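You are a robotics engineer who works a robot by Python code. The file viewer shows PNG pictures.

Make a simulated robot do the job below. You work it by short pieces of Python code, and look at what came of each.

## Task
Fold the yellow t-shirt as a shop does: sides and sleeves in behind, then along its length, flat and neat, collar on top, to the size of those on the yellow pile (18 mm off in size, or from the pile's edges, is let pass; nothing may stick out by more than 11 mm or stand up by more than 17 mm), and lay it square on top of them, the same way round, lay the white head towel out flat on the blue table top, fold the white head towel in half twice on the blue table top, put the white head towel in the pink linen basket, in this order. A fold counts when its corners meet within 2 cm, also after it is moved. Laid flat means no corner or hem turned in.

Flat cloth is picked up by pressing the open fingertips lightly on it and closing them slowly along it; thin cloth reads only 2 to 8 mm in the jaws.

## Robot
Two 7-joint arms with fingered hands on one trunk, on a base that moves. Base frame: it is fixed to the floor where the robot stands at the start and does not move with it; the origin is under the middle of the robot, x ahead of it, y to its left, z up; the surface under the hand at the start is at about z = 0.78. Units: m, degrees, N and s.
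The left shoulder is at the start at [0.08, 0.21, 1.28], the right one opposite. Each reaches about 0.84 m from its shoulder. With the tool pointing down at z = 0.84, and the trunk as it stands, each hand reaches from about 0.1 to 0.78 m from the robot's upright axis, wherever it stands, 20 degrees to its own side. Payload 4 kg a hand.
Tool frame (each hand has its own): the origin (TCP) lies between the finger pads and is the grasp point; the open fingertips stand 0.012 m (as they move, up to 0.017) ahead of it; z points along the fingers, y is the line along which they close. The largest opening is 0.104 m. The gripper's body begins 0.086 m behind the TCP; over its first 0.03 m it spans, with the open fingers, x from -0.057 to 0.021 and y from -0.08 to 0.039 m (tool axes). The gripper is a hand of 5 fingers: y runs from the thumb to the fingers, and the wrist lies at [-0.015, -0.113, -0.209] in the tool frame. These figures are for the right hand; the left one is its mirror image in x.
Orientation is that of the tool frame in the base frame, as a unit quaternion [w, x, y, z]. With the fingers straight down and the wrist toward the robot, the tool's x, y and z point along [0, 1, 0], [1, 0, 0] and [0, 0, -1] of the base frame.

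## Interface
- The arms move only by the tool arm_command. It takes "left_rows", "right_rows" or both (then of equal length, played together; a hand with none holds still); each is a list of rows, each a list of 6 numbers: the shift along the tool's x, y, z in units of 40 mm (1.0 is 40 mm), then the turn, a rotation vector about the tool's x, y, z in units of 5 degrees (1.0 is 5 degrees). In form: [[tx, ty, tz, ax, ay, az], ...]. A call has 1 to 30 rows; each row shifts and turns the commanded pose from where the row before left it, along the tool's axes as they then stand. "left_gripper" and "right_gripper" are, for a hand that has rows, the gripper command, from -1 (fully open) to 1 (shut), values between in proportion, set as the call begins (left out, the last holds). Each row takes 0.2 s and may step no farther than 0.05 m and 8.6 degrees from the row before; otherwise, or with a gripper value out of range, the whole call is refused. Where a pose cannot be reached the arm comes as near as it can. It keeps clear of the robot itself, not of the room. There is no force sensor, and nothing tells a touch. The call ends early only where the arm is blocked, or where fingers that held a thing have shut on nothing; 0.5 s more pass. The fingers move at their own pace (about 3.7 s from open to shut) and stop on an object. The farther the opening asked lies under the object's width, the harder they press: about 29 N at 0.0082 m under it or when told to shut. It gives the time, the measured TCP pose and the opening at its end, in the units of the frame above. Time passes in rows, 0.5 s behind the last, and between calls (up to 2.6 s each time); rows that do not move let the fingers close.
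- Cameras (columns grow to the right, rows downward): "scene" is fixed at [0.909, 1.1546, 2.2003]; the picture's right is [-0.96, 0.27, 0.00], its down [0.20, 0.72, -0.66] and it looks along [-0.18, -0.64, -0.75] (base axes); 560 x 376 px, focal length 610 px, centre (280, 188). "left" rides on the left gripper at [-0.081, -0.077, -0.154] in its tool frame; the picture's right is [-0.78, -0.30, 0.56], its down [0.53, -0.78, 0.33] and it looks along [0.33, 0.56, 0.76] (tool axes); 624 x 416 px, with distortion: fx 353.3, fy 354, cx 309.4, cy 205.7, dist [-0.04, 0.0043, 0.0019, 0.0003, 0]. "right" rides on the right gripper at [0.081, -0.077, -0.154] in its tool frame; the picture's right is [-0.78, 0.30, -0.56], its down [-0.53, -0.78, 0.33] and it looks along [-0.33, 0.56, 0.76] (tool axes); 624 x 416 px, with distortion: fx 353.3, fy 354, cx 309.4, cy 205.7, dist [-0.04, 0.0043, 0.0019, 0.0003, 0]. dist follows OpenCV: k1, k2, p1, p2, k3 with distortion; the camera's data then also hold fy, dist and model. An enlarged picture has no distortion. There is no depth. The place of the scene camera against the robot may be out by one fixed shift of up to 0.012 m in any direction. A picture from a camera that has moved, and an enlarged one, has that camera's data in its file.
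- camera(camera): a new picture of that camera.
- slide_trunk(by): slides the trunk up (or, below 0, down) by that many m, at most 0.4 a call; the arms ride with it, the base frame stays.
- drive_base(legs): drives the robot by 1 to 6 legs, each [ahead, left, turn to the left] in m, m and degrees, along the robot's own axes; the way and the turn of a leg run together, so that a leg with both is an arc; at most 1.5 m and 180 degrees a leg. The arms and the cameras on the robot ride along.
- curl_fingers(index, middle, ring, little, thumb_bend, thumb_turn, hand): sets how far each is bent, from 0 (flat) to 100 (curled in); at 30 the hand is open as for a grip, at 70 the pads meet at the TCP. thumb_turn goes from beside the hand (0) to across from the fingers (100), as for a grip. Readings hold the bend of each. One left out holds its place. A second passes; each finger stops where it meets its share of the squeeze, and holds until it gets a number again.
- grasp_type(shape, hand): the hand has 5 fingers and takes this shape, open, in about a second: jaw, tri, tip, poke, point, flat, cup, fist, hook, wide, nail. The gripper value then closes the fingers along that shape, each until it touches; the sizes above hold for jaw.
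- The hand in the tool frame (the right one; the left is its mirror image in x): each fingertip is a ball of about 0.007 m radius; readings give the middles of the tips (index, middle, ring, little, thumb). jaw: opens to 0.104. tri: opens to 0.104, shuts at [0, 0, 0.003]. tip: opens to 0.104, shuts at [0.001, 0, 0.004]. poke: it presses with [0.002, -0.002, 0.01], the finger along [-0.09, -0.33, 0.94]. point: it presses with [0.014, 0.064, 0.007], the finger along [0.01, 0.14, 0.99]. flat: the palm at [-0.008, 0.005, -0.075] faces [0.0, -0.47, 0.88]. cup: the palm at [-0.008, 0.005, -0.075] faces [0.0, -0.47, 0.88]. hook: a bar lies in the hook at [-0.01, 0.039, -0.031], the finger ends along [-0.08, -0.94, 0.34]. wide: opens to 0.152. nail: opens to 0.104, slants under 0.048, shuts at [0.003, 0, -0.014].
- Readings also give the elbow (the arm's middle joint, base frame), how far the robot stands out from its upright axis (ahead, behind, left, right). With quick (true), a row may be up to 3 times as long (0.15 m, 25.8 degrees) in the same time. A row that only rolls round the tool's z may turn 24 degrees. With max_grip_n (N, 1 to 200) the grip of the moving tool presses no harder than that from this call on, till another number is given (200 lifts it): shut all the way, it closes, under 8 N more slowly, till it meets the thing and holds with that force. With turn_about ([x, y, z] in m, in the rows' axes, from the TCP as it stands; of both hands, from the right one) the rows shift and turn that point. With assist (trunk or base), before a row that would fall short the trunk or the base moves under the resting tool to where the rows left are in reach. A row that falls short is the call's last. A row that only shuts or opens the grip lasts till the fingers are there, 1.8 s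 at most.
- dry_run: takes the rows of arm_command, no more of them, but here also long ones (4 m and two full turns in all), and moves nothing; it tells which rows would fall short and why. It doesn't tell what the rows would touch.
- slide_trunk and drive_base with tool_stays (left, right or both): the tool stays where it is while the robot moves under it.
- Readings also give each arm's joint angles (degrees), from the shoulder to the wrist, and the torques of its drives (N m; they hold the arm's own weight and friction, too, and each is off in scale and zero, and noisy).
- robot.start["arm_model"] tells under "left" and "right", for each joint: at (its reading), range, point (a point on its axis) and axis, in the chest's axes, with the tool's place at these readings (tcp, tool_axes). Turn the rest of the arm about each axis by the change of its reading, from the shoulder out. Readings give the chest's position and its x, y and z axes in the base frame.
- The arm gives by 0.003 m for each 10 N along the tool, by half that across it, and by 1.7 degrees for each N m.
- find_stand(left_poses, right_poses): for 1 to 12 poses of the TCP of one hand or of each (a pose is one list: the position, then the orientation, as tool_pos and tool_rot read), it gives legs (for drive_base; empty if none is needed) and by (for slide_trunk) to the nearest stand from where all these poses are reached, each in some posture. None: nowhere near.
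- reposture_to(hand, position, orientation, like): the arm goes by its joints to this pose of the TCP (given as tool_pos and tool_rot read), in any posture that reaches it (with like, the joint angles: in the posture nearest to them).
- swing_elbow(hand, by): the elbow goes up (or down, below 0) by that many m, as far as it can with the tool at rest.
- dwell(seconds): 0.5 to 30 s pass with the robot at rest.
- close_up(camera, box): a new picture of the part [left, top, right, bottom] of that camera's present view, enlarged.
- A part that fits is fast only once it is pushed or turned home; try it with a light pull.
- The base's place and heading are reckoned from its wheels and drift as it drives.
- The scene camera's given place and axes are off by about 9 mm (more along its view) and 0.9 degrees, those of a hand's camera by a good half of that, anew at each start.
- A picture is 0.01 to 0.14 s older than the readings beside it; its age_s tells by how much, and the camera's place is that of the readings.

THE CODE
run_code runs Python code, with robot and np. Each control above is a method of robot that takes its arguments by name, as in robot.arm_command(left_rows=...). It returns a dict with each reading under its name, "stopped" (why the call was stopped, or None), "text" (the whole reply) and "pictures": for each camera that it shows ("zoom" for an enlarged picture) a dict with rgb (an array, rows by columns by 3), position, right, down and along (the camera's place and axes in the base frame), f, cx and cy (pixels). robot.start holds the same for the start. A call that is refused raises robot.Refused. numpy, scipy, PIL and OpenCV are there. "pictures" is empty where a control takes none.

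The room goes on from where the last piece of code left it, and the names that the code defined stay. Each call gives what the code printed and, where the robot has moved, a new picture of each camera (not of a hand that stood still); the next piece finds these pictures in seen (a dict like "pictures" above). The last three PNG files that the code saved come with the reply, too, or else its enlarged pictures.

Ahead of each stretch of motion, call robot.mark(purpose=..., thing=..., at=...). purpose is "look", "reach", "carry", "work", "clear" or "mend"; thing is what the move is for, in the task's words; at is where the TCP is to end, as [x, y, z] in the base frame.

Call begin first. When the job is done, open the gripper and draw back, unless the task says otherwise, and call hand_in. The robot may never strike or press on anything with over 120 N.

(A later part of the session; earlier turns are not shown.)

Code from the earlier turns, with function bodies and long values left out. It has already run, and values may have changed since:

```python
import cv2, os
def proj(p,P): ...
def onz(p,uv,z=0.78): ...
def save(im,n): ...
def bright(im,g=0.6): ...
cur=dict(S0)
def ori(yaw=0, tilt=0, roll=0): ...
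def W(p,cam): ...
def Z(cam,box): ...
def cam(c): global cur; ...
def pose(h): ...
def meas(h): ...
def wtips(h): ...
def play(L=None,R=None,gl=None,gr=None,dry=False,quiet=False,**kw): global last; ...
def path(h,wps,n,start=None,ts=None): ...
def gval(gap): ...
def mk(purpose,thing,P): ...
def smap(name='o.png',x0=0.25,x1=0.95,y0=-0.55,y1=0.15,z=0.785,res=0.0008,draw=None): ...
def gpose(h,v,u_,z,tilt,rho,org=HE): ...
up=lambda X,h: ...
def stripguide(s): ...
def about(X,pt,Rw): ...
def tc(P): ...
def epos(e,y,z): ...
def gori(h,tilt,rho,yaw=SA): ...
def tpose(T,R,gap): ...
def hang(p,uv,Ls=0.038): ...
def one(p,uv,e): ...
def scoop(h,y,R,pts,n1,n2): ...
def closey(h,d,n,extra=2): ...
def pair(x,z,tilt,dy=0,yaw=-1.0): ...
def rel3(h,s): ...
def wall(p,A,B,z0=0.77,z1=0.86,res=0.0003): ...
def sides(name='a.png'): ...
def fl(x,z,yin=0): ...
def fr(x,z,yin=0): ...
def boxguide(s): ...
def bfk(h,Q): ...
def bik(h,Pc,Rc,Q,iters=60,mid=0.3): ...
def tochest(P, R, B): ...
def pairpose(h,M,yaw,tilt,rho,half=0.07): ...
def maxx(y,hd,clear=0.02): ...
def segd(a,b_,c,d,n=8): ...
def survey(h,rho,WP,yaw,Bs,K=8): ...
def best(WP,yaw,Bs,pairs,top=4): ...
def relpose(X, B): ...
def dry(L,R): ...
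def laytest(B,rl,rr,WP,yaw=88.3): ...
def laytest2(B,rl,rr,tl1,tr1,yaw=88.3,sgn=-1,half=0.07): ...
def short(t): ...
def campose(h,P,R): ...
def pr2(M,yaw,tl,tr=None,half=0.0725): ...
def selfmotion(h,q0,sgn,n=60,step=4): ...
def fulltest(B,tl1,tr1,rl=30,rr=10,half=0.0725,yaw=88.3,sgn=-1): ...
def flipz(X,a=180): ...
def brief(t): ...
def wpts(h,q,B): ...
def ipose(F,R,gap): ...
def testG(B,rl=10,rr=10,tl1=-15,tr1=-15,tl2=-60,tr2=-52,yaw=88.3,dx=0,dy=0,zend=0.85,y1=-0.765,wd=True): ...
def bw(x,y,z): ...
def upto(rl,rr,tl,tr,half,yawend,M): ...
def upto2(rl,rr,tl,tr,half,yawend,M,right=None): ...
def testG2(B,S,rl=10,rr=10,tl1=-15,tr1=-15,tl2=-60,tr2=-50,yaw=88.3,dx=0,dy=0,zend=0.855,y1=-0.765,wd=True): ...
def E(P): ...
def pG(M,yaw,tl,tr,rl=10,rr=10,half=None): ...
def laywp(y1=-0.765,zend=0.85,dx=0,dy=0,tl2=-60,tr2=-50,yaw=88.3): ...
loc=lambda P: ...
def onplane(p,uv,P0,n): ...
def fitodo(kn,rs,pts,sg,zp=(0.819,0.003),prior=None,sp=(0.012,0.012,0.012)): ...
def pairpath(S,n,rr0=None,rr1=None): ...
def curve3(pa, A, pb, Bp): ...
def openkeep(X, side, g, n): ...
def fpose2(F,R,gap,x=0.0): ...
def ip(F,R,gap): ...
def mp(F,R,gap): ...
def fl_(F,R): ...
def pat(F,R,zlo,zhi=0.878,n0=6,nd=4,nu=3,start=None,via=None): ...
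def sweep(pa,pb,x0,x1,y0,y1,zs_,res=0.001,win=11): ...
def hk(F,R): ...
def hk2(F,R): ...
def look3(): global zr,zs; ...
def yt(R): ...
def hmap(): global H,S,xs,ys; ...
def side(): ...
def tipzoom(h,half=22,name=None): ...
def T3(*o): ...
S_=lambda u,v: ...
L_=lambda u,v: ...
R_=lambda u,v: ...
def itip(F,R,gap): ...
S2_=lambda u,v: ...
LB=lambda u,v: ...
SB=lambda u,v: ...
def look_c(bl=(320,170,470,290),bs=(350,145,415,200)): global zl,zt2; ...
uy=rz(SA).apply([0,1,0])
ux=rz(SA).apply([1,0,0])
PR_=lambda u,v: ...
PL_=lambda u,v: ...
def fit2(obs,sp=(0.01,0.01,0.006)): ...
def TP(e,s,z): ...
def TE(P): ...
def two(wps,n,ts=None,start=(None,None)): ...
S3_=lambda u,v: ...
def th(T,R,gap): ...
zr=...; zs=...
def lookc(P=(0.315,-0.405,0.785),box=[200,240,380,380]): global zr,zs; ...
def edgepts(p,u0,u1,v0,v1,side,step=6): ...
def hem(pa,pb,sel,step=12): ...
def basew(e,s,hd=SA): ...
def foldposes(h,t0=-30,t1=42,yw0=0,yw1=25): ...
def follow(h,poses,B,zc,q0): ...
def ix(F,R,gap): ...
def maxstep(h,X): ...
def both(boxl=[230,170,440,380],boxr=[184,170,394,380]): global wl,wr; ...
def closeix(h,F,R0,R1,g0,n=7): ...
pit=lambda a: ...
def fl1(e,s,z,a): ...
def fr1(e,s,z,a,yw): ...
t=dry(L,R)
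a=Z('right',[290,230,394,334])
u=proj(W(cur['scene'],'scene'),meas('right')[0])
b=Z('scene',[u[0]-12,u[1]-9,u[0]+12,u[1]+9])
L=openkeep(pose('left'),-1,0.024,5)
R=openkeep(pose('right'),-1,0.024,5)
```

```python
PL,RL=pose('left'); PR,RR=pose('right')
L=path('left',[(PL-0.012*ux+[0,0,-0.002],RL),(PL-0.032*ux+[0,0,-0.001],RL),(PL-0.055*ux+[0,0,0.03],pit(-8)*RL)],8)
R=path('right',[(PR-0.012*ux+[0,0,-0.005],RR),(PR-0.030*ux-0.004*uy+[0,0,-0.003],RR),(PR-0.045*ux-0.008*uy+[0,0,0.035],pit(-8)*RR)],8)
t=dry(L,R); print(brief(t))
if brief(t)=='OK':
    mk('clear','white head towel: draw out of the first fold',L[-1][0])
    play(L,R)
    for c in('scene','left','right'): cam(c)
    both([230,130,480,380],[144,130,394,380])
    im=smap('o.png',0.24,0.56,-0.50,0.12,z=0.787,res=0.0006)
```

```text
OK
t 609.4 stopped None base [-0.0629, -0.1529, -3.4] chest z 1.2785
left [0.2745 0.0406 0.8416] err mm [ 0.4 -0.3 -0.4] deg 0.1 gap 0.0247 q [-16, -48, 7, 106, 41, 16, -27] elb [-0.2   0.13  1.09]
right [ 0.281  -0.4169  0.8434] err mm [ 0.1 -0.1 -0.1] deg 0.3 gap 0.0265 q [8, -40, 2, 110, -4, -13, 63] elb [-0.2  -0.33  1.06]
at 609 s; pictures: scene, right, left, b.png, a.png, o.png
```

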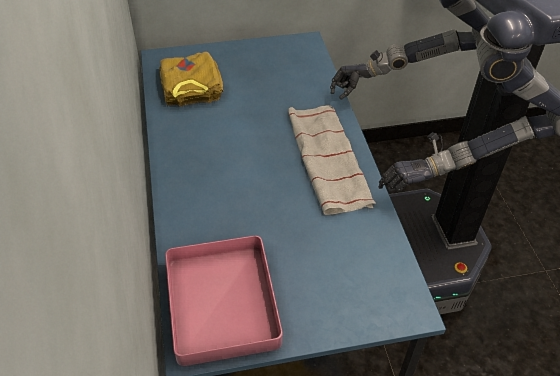

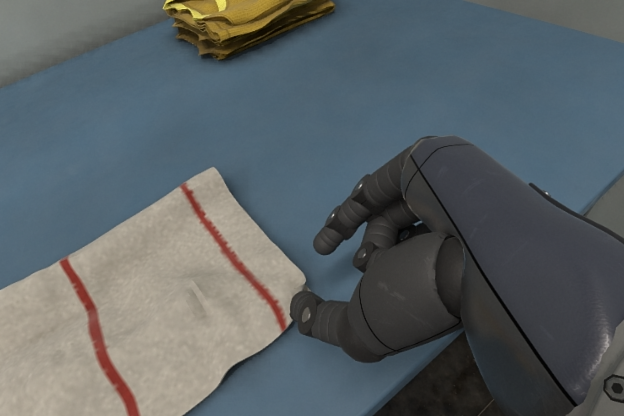

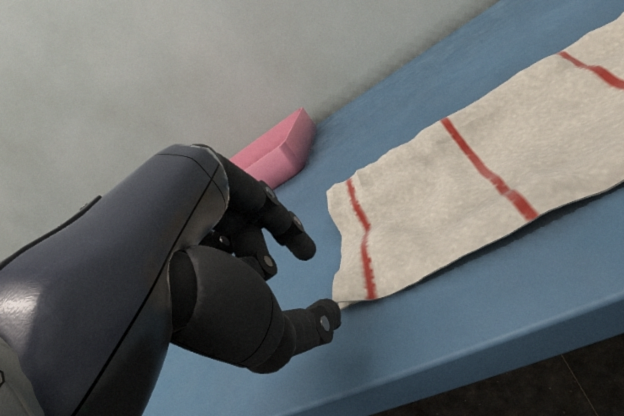

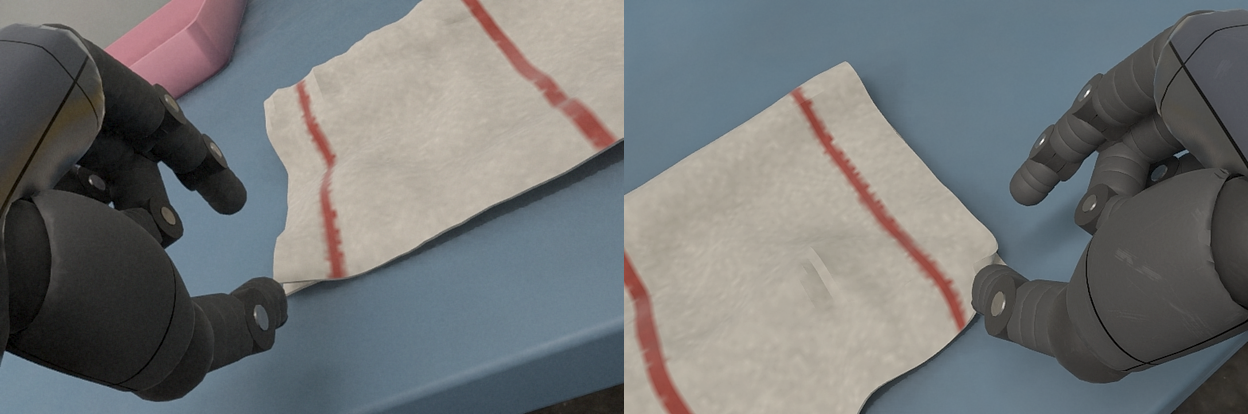

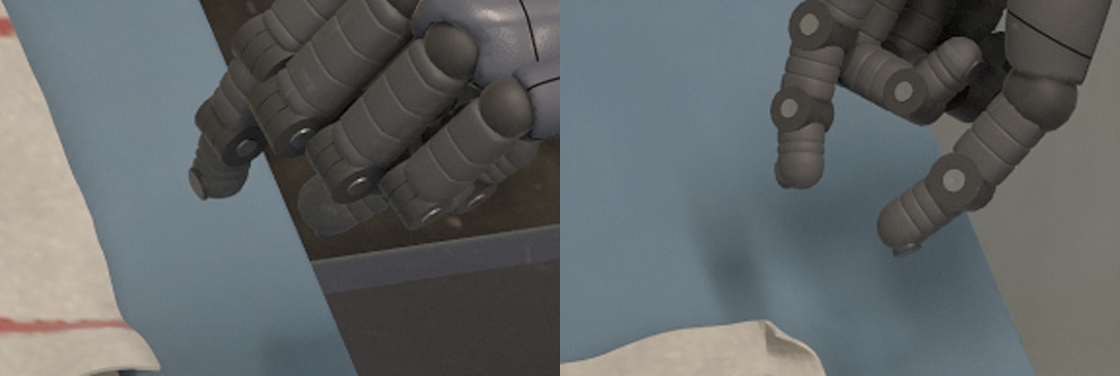

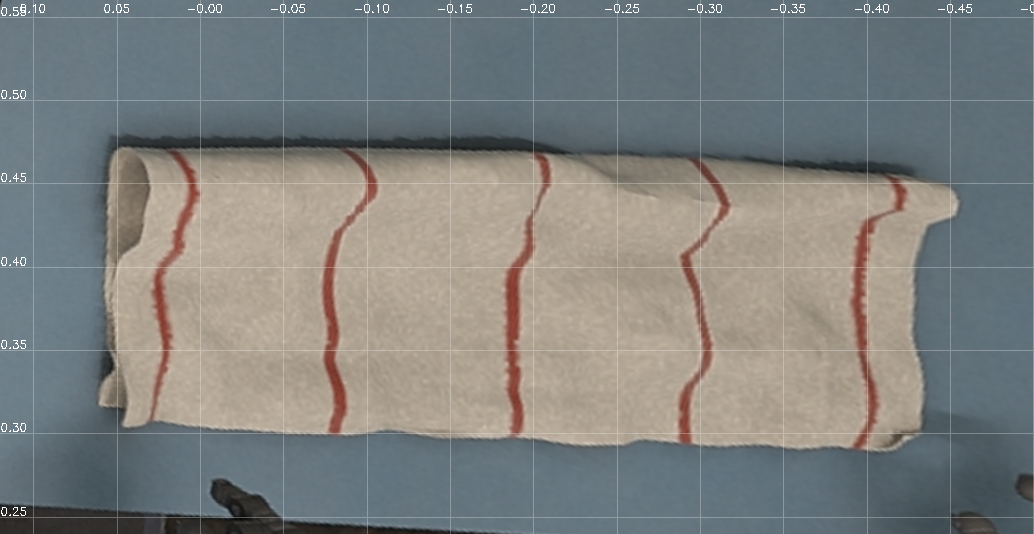

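```python
def up(p,g=0.7,k=2): return cv2.resize(bright(p['rgb'],g),None,fx=k,fy=k,interpolation=cv2.INTER_CUBIC)
S=W(cur['scene'],'scene')
u=proj(S,np.array([0.315,0.055,0.795])); sl=Z('scene',[u[0]-15,u[1]-10,u[0]+15,u[1]+10])
u=proj(S,np.array([0.30,-0.42,0.79])); sr=Z('scene',[u[0]-15,u[1]-10,u[0]+15,u[1]+10])
hl=Z('left',[300,260,400,330]); hr=Z('right',[250,260,354,345])
save(np.hstack([bright(sl['rgb'],0.8),bright(sr['rgb'],0.8)]),'a.png')
save(up(hl),'b.png'); save(up(hr),'c.png'); print(hl['rgb'].shape,hr['rgb'].shape)
```

```text
(414, 624, 3) (414, 624, 3)
at 609 s; pictures: a.png, b.png, c.png
```

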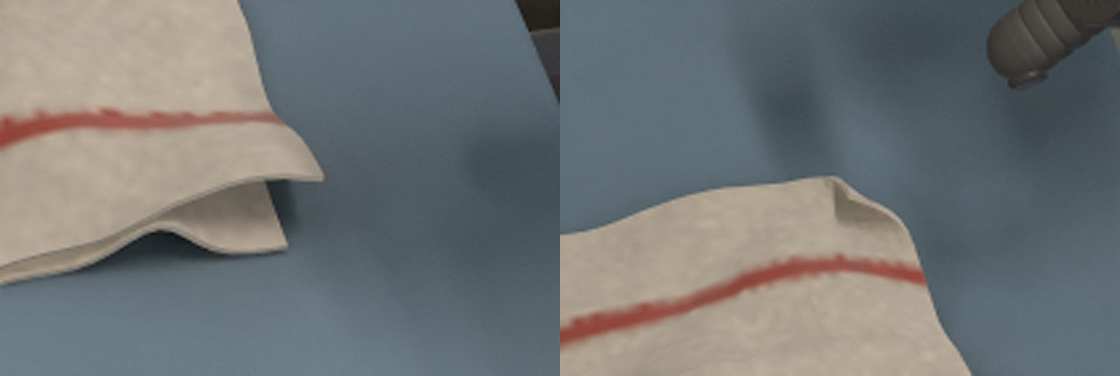

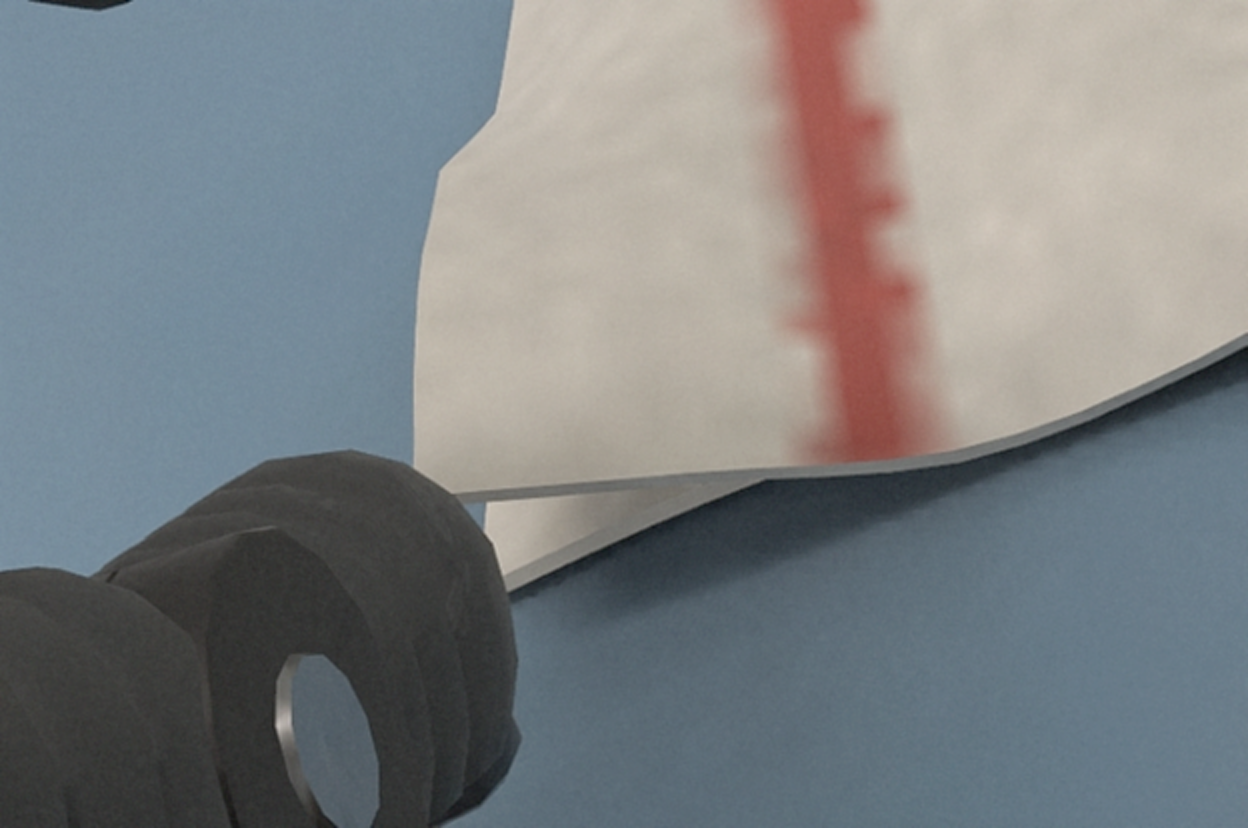

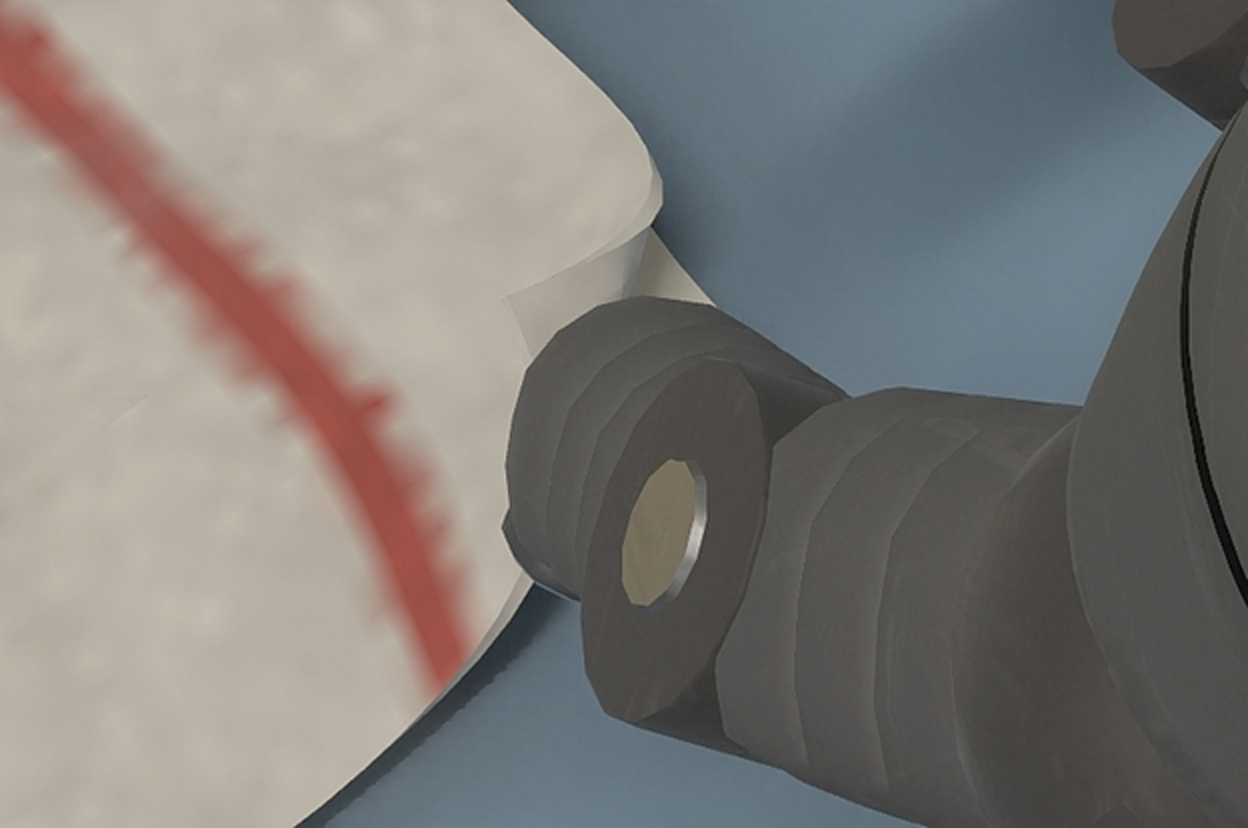

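```python
for nm,a,b in [('Ltop',(sl,(323,180)),(hl,(207,250))),('Lbot',(sl,(287,248)),(hl,(240,302))),('Rtop tip',(sr,(278,216)),(hr,(252.5,148.5))),('Rtop crease end',(sr,(275,177)),(hr,(330,100))),('R stripe',(sr,(364,279)),(hr,(226,340)))]:
    X=T3(a,b); print(nm,X,TE(X[0]).round(4))
```

```text
Ltop (array([0.3084, 0.0568, 0.7973]), array([0.7, 0.7])) [0.0583 0.2307 0.7973]
Lbot (array([0.3152, 0.061 , 0.7836]), array([1.1, 1.1])) [0.0648 0.2353 0.7836]
Rtop tip (array([ 0.3075, -0.4064,  0.7969]), array([0.3, 0.3])) [ 0.0848 -0.2318  0.7969]
Rtop crease end (array([ 0.3047, -0.4184,  0.7982]), array([0.7, 0.7])) [ 0.0827 -0.2439  0.7982]
R stripe (array([ 0.2922, -0.3886,  0.7897]), array([0.3, 0.3])) [ 0.0685 -0.2149  0.7897]
at 609 s; pictures: none, as the robot has not moved
```

```python
Ri=ori(5,-15,0); G=0.0265
nrm=np.array([-0.79,-0.61]); T_=np.array([0.0848,-0.2318])
def FI(d,z): q=T_+nrm*d; return TP(q[0],q[1],z)
R=path('right',[ix(FI(-0.010,0.835),ori(-15,-10,12),G),ix(FI(-0.013,0.812),Ri,G),ix(FI(-0.013,0.798),Ri,G)],14,ts=[0,0.55,0.8,1])
print(maxstep('right',R)); t=dry(None,R); print(brief(t))
if brief(t)=='OK':
    mk('mend','white head towel: curled corner tip of the first fold',R[-1][0])
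    play(None,R)
    for c in('scene','right'): cam(c)
    print([TE(p).round(4) for p in wtips('right')[[0,4]]])
    lookc(FI(0,0.795),[250,200,400,330])
```

```text
(np.float64(0.009408324131492138), np.float64(9.574315141741202))
OK
Traceback (most recent call last):
  File "code316", line 9, in <module>
    play(None,R)
    ~~~~^^^^^^^^
  File "code10", line 55, in play
    r=robot.arm_command(**a,**kw); last=r
Refused: row 5 steps farther than a row can; nothing moved
at 609 s; pictures: scene
```

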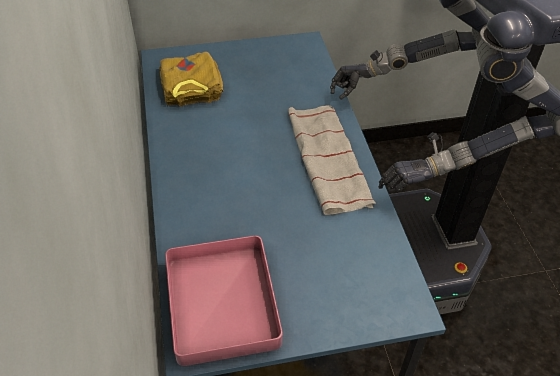

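```python
def ok(L,R):
    for h,X in(('left',L),('right',R)):
        if X:
            m=maxstep(h,X)
            if m[0]>0.0495 or m[1]>8.5: print('STEP',h,m); return False
    t=brief(dry(L[:30] if L else None,R[:30] if R else None))
    if t!='OK': print(t)
    return t=='OK'
R=path('right',[ix(FI(-0.010,0.835),ori(-15,-10,12),G),ix(FI(-0.013,0.812),Ri,G),ix(FI(-0.013,0.798),Ri,G)],16,ts=[0,0.58,0.82,1])
if ok(None,R):
    mk('mend','white head towel: curled corner tip of the first fold',R[-1][0])
    play(None,R)
    for c in('scene','right'): cam(c)
    print([TE(p).round(4) for p in wtips('right')[[0,4]]])
    lookc(FI(0,0.795),[250,200,400,330])
```

```text
STEP right (np.float64(0.008670474499413394), np.float64(8.699486848706139))
at 609 s; pictures: none, as the robot has not moved
```

```python
R=path('right',[ix(FI(-0.010,0.835),ori(-15,-10,12),G),ix(FI(-0.013,0.812),Ri,G),ix(FI(-0.013,0.798),Ri,G)],16,ts=[0,0.62,0.85,1])
if ok(None,R):
    mk('mend','white head towel: curled corner tip of the first fold',R[-1][0])
    play(None,R)
    for c in('scene','right'): cam(c)
    print([TE(p).round(4) for p in wtips('right')[[0,4]]])
    lookc(FI(0,0.795),[250,200,400,330])
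```

```text
STEP right (np.float64(0.008691312310098506), np.float64(8.648726569555206))
at 609 s; pictures: none, as the robot has not moved
```

```python
R=path('right',[ix(FI(-0.010,0.835),ori(-15,-10,12),G),ix(FI(-0.013,0.812),Ri,G),ix(FI(-0.013,0.798),Ri,G)],18,ts=[0,0.62,0.85,1])
if ok(None,R):
    mk('mend','white head towel: curled corner tip of the first fold',R[-1][0])
    play(None,R)
    for c in('scene','right'): cam(c)
    print([TE(p).round(4) for p in wtips('right')[[0,4]]])
    lookc(FI(0,0.795),[250,200,400,330])
```

```text
t 613.5 stopped None base [-0.0629, -0.1529, -3.4] chest z 1.2786
right [ 0.2999 -0.4001  0.8065] err mm [ 0.7  0.6 -0.5] deg 0.2 gap 0.0265 q [-46, -10, 47, 103, 10, -74, -8] elb [-0.05 -0.4   0.98]
[array([ 0.0938, -0.2237,  0.7977]), array([ 0.0569, -0.2294,  0.8082])]
at 613 s; pictures: scene, right, a.png, b.png
```

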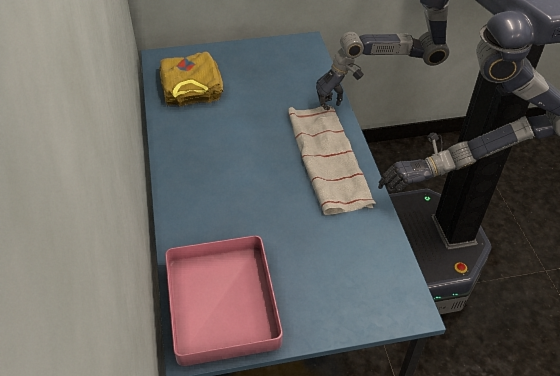

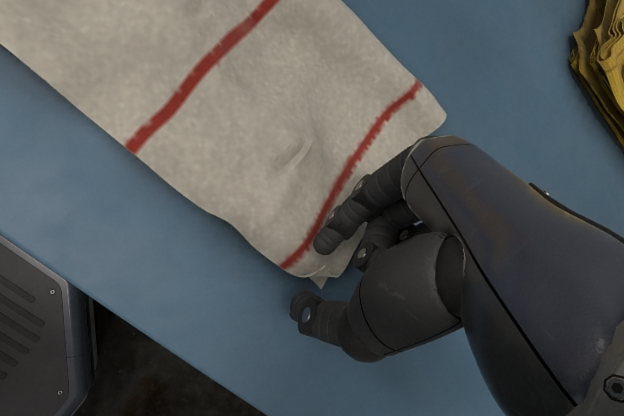

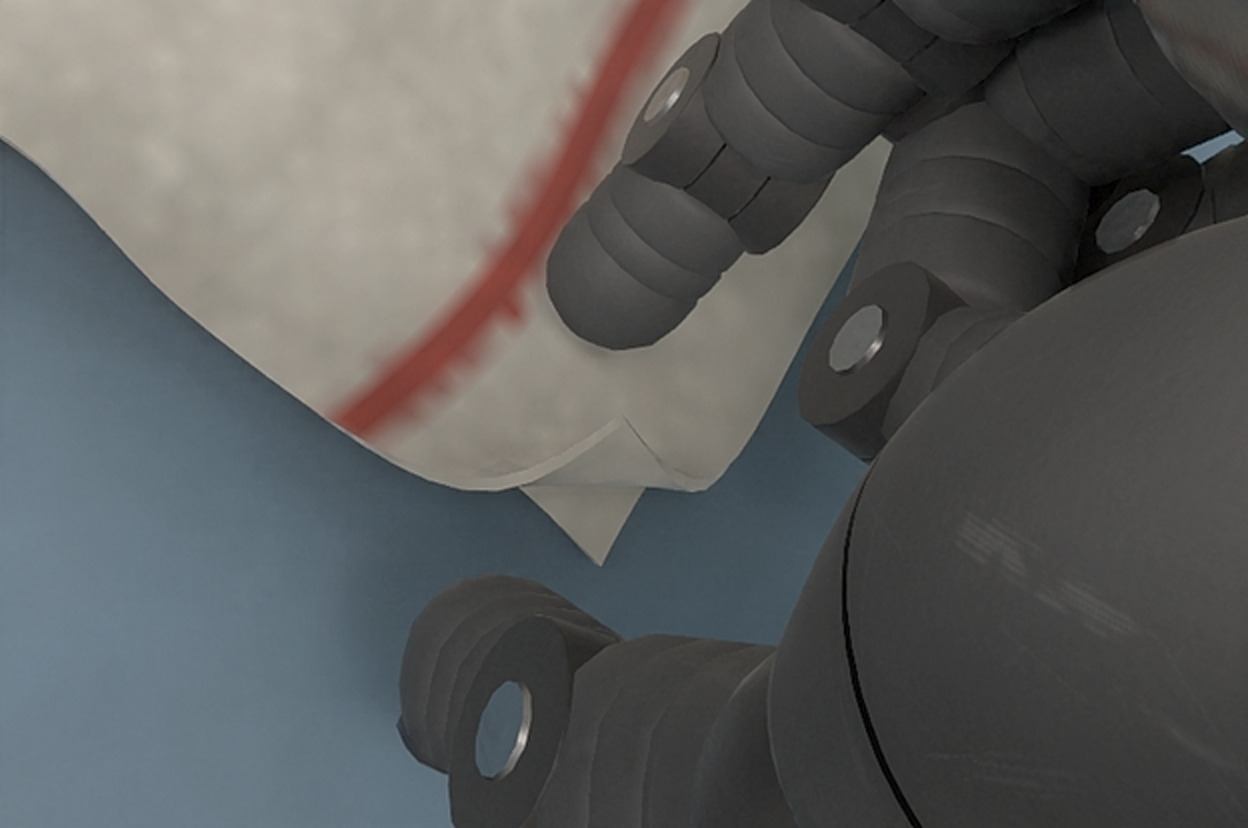

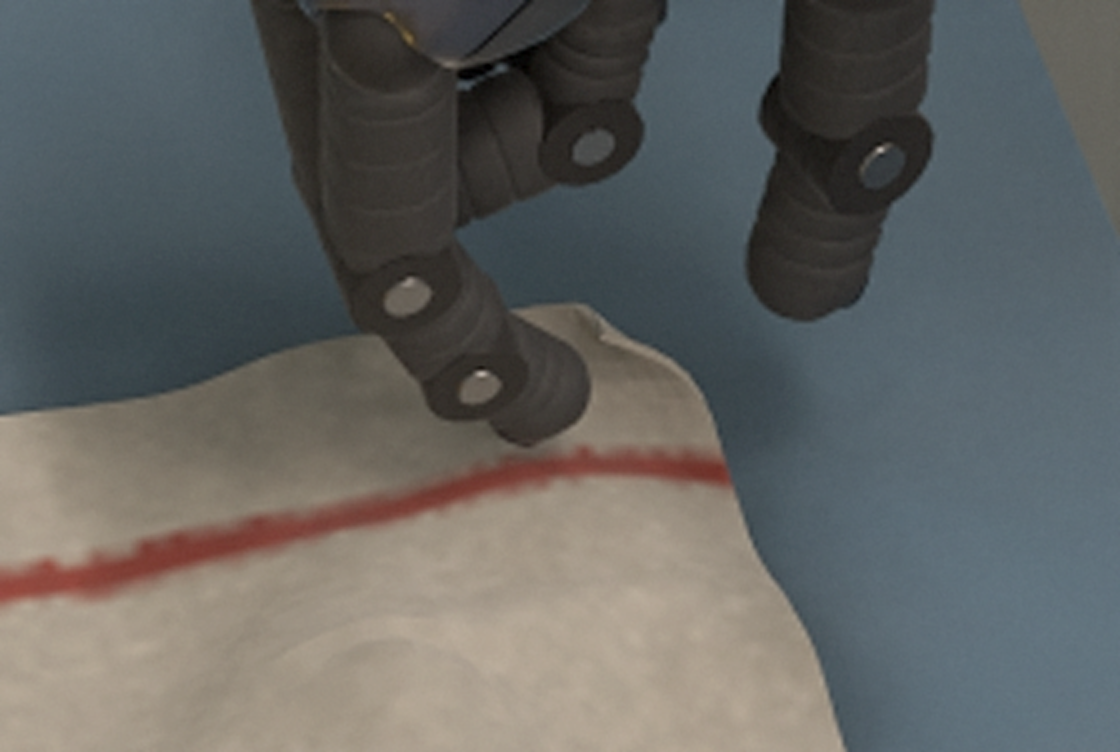

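```python
X=T3((zr,(311.5,208)),(zs,(301.5,168.5))); print(X,TE(X[0]).round(4))
X=T3((zr,(353,245)),(zs,(291,152))); print('crease A',X,TE(X[0]).round(4))
X=T3((zr,(175,214)),(zs,(365,236))); print('stripe',X,TE(X[0]).round(4))
print('bottom',TE(onz(zr,(300.5,283.5),0.783)).round(4))
print(proj(zr,wtips('right')[0])*2, proj(zs,wtips('right')[0])*2)
```

```text
(array([ 0.3059, -0.4031,  0.8043]), array([0.2, 0.2])) [ 0.083  -0.2286  0.8043]
crease A (array([ 0.3055, -0.4146,  0.8012]), array([0.5, 0.5])) [ 0.0833 -0.2401  0.8012]
stripe (array([ 0.2932, -0.3863,  0.7927]), array([0.1, 0.1])) [ 0.0694 -0.2126  0.7927]
bottom [ 0.0768 -0.2449  0.783 ]
[614.94634683 284.54991874] [530.66997443 410.75666867]
at 613 s; pictures: none, as the robot has not moved
```

```python
R=path('right',[ix(FI(-0.002,0.798),Ri,G),ix(FI(0.009,0.7995),Ri,G)],6)
if ok(None,R):
    mk('mend','white head towel: roll the curled tip open',R[-1][0])
    play(None,R)
    for c in('scene','right'): cam(c)
    print([TE(p).round(4) for p in wtips('right')[[0,4]]])
    lookc(FI(0,0.795),[250,200,400,330])
```

```text
t 615.2 stopped None base [-0.0629, -0.1529, -3.4] chest z 1.2794
right [ 0.2813 -0.4131  0.8074] err mm [ 0.2  0.1 -1.1] deg 0.0 gap 0.0265 q [-47, -15, 47, 106, 14, -73, -7] elb [-0.07 -0.42  0.99]
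[array([ 0.076 , -0.2378,  0.7986]), array([ 0.0391, -0.2433,  0.8091])]
at 615 s; pictures: scene, right, a.png, b.png
```

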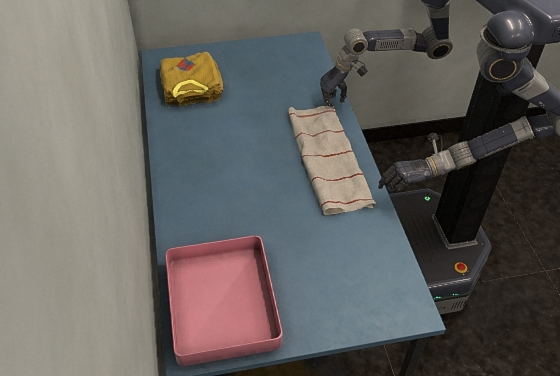

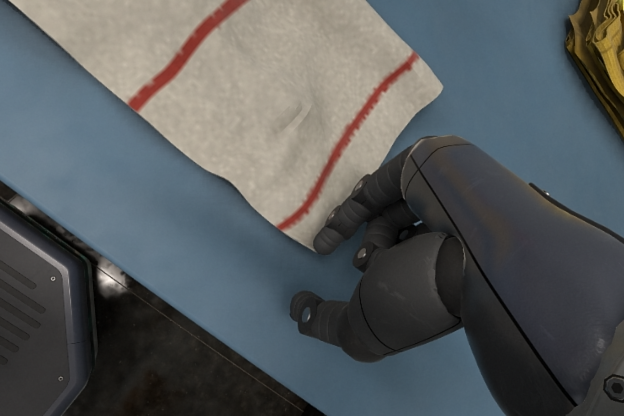

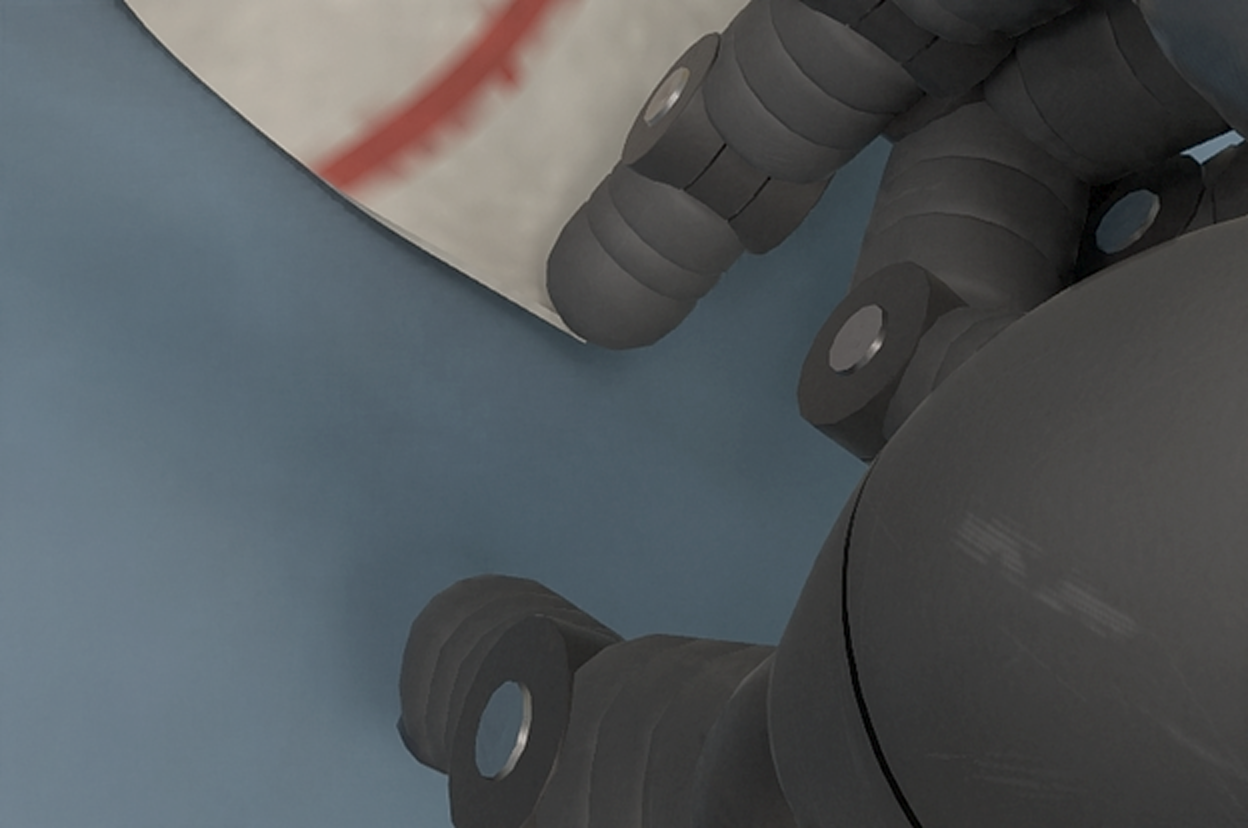

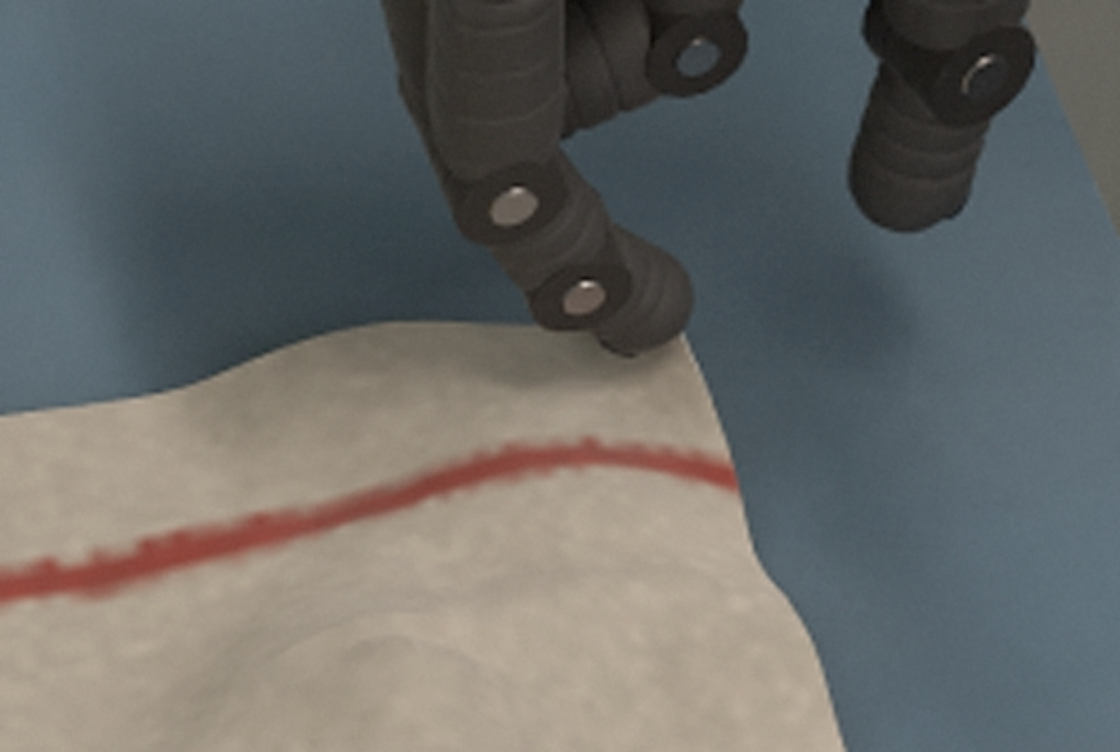

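```python
R=path('right',[ix(FI(0.008,0.790),Ri,G)],3); R+=[R[-1]]*3
R+=path('right',[ix(FI(0.008,0.806),Ri,G),ix(FI(-0.012,0.835),Ri,G)],5,start=R[-1])
if ok(None,R):
    mk('mend','white head towel: press the tip flat',R[-1][0])
    play(None,R)
    for c in('scene','right'): cam(c)
    lookc(FI(0,0.795),[220,200,400,350])
```

```text
t 618.0 stopped None base [-0.0629, -0.1529, -3.4] chest z 1.2794
right [ 0.2987 -0.401   0.8433] err mm [ 0.3  0.3 -0.7] deg 0.2 gap 0.0268 q [-47, -8, 50, 109, 10, -82, -10] elb [-0.04 -0.39  0.98]
at 618 s; pictures: scene, right, a.png, b.png
```

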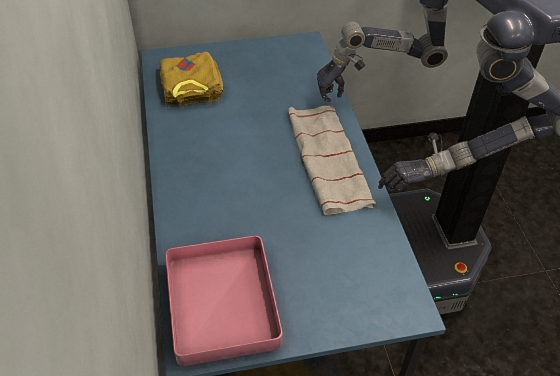

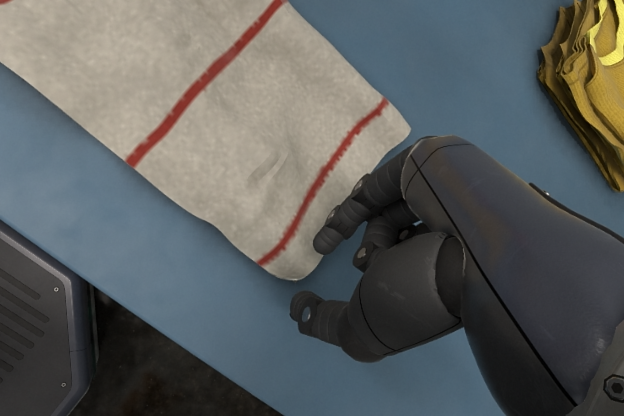

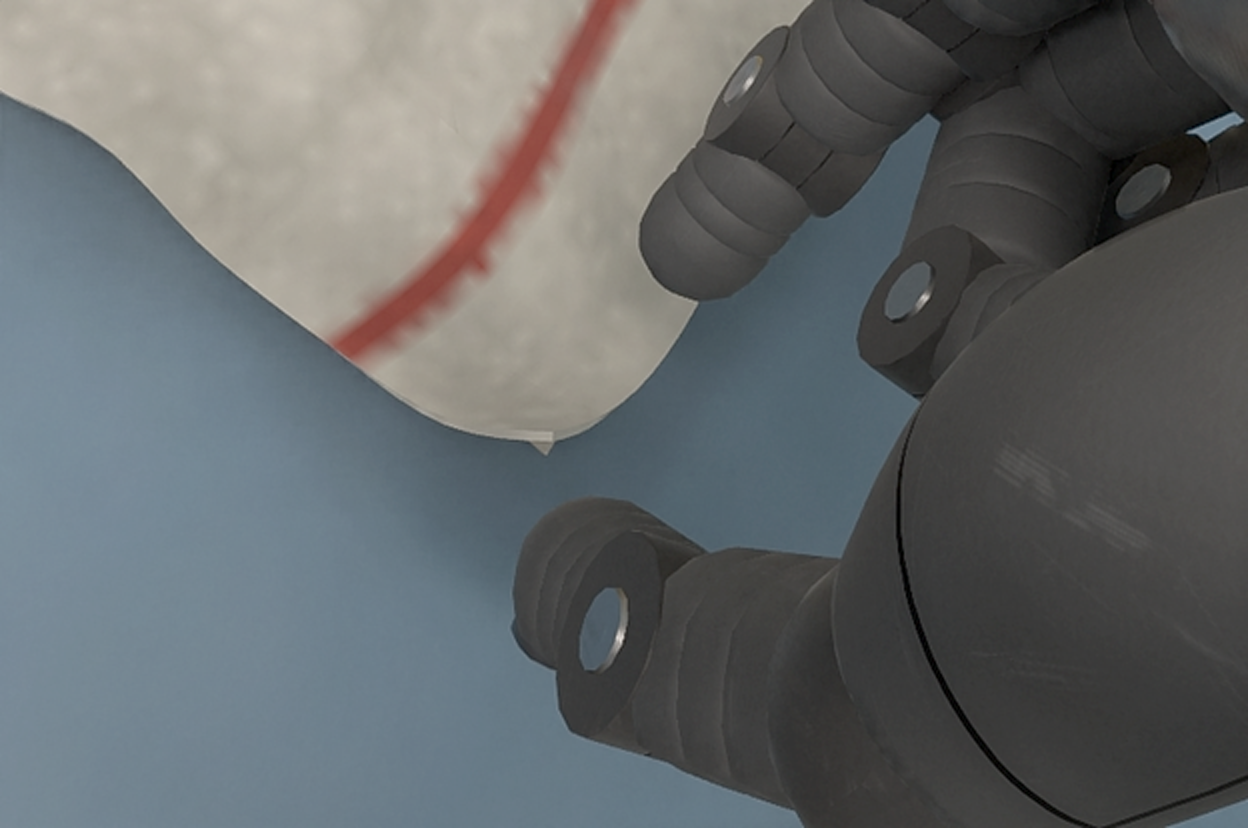

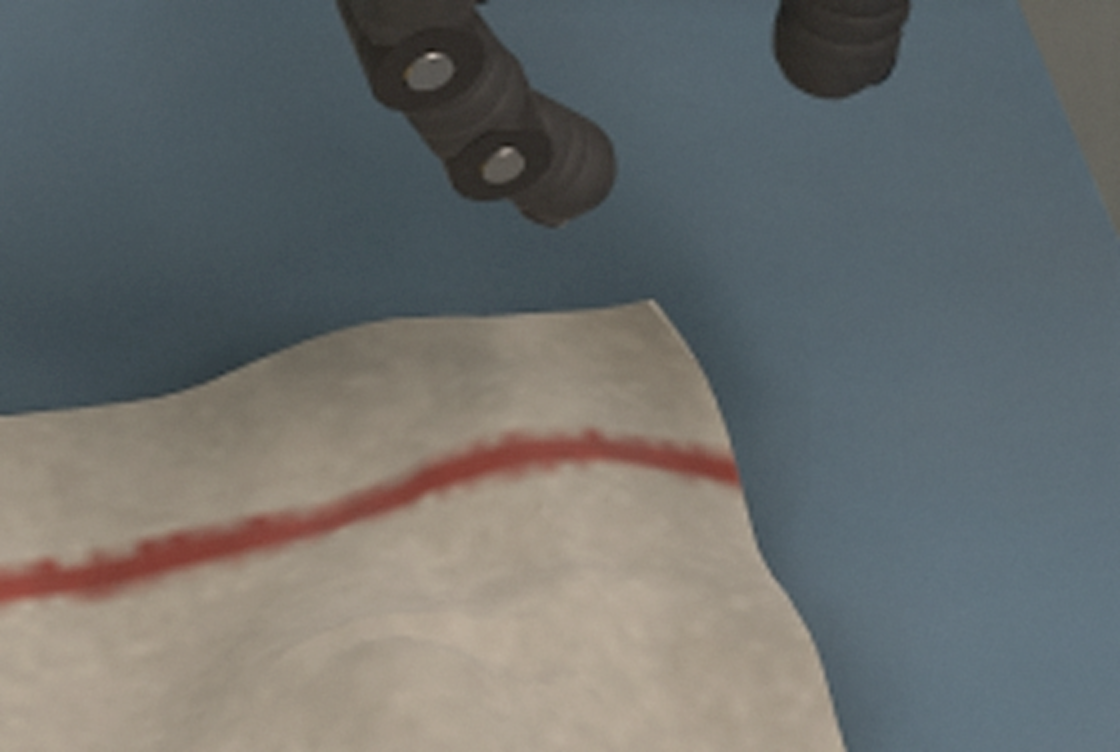

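```python
X=T3((zr,(276,217)),(zs,(326.5,150))); print('tip',X,TE(X[0]).round(4))
X=T3((zr,(175,179)),(zs,(369,236))); print('stripe',X,TE(X[0]).round(4))
for z in(0.783,0.786): print('bottom',TE(onz(zr,(273.5,227.5),z)).round(4))
zr2=Z('right',[300,0,470,170]); 
u=proj(W(cur['scene'],'scene'),np.array([0.44,-0.42,0.80])); zs2=Z('scene',[u[0]-21,u[1]-14,u[0]+21,u[1]+14])
save(up(zr2),'a.png'); save(up(zs2,0.8),'b.png')
```

```text
tip (array([ 0.2971, -0.4093,  0.8039]), array([0.1, 0.1])) [ 0.0746 -0.2353  0.8039]
stripe (array([ 0.2922, -0.3868,  0.7923]), array([0.5, 0.5])) [ 0.0684 -0.2131  0.7923]
bottom [ 0.0768 -0.2448  0.783 ]
bottom [ 0.0761 -0.2436  0.786 ]
at 618 s; pictures: a.png, b.png
```

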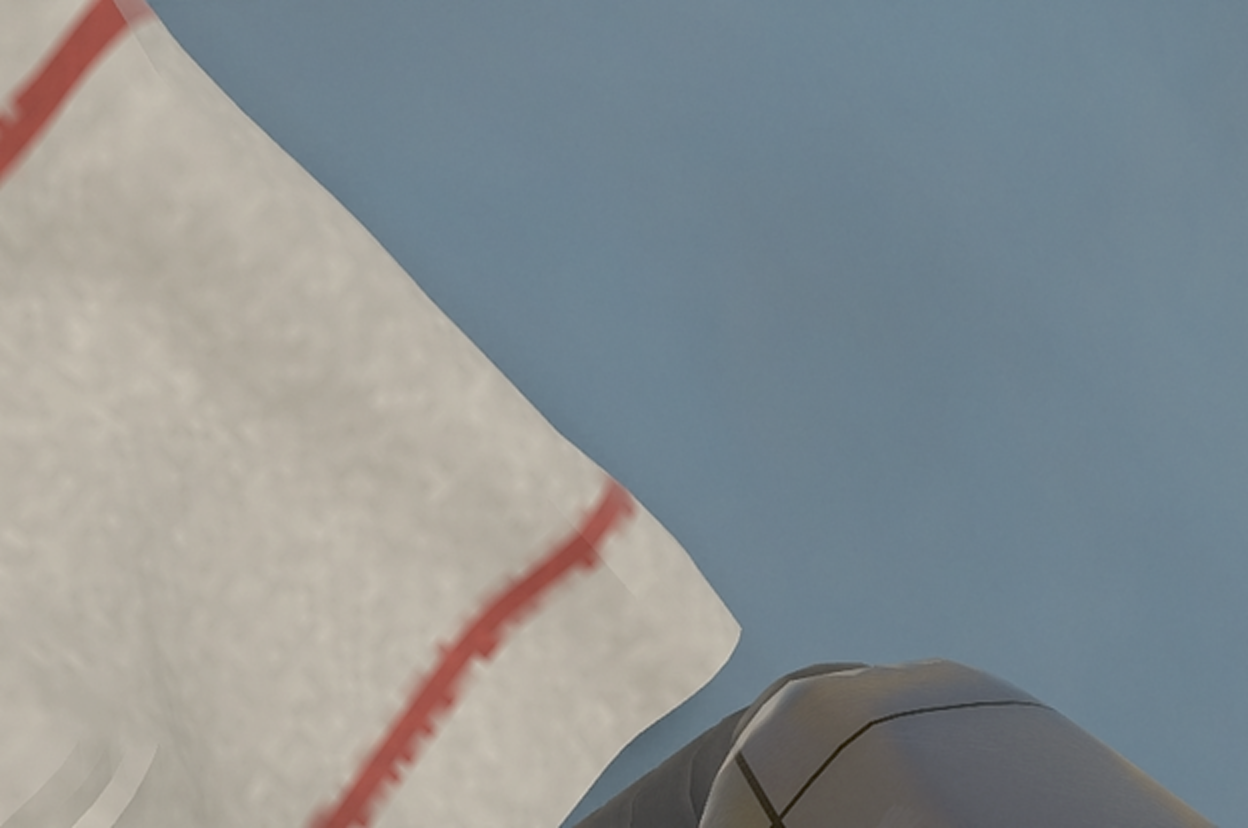

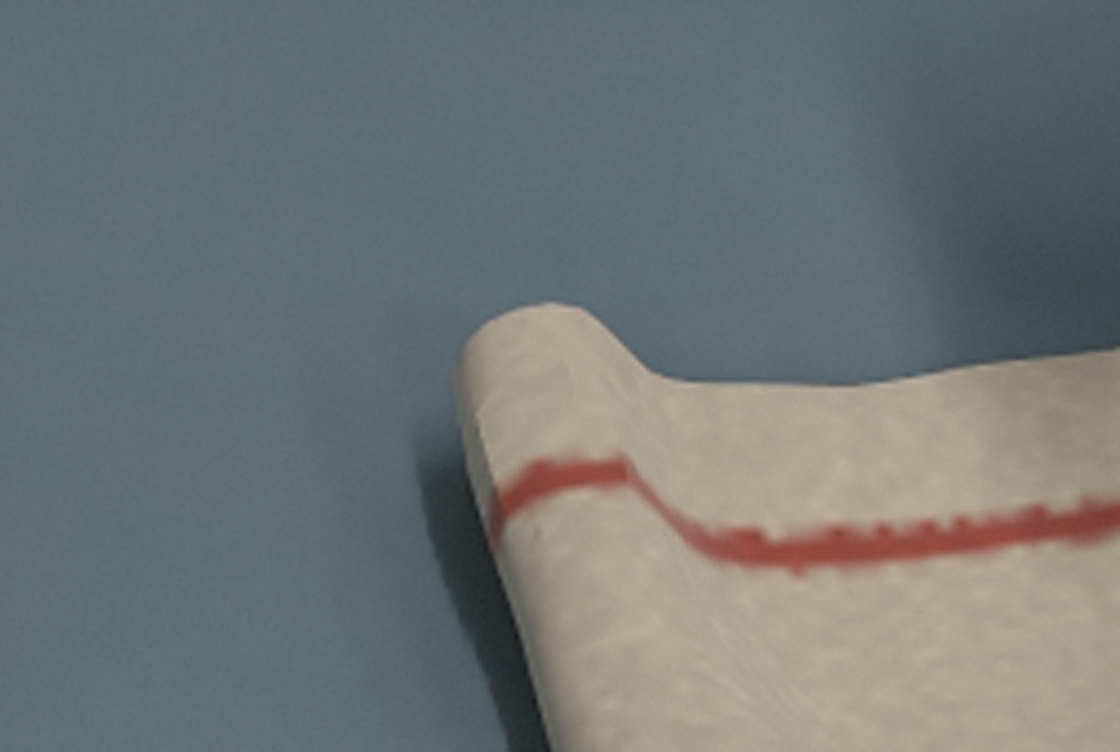

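```python
print(curve3(zs2,[(276,152),(292,154),(325,187),(240,165)],zr2,[(370,314),(366,328),(355,341),(310,375),(280,413)]))
zd=Z('scene',[280,95,380,220]); 
mk('reach','white head towel: smooth the first fold',TP(0.15,0.2,0.80))
r=robot.grasp_type(shape='flat',hand='left'); last=r
r=robot.grasp_type(shape='flat',hand='right'); last=r
for h in('left','right'):
    P,R_=meas(h); print(h,R_.inv().apply(wtips(h)-P).round(4))
```

```text
[(array([ 0.4433, -0.4233,  0.813 ]), 0.0), (array([ 0.4381, -0.426 ,  0.8091]), 0.0), (array([ 0.4287, -0.426 ,  0.7957]), 0.0), (array([ 0.4513, -0.4281,  0.8054]), 0.0008)]
left [[-0.0126  0.0955 -0.0241]
 [ 0.01    0.1059 -0.0209]
 [ 0.0323  0.0984 -0.0237]
 [ 0.0554  0.0756 -0.036 ]
 [-0.042   0.056  -0.0473]]
right [[ 0.01    0.0918 -0.0197]
 [-0.0108  0.1038 -0.0173]
 [-0.0326  0.0898 -0.016 ]
 [-0.0548  0.0671 -0.0288]
 [ 0.0469  0.0527 -0.046 ]]
at 620 s; pictures: scene, right, left, 1460_zoom.png
```

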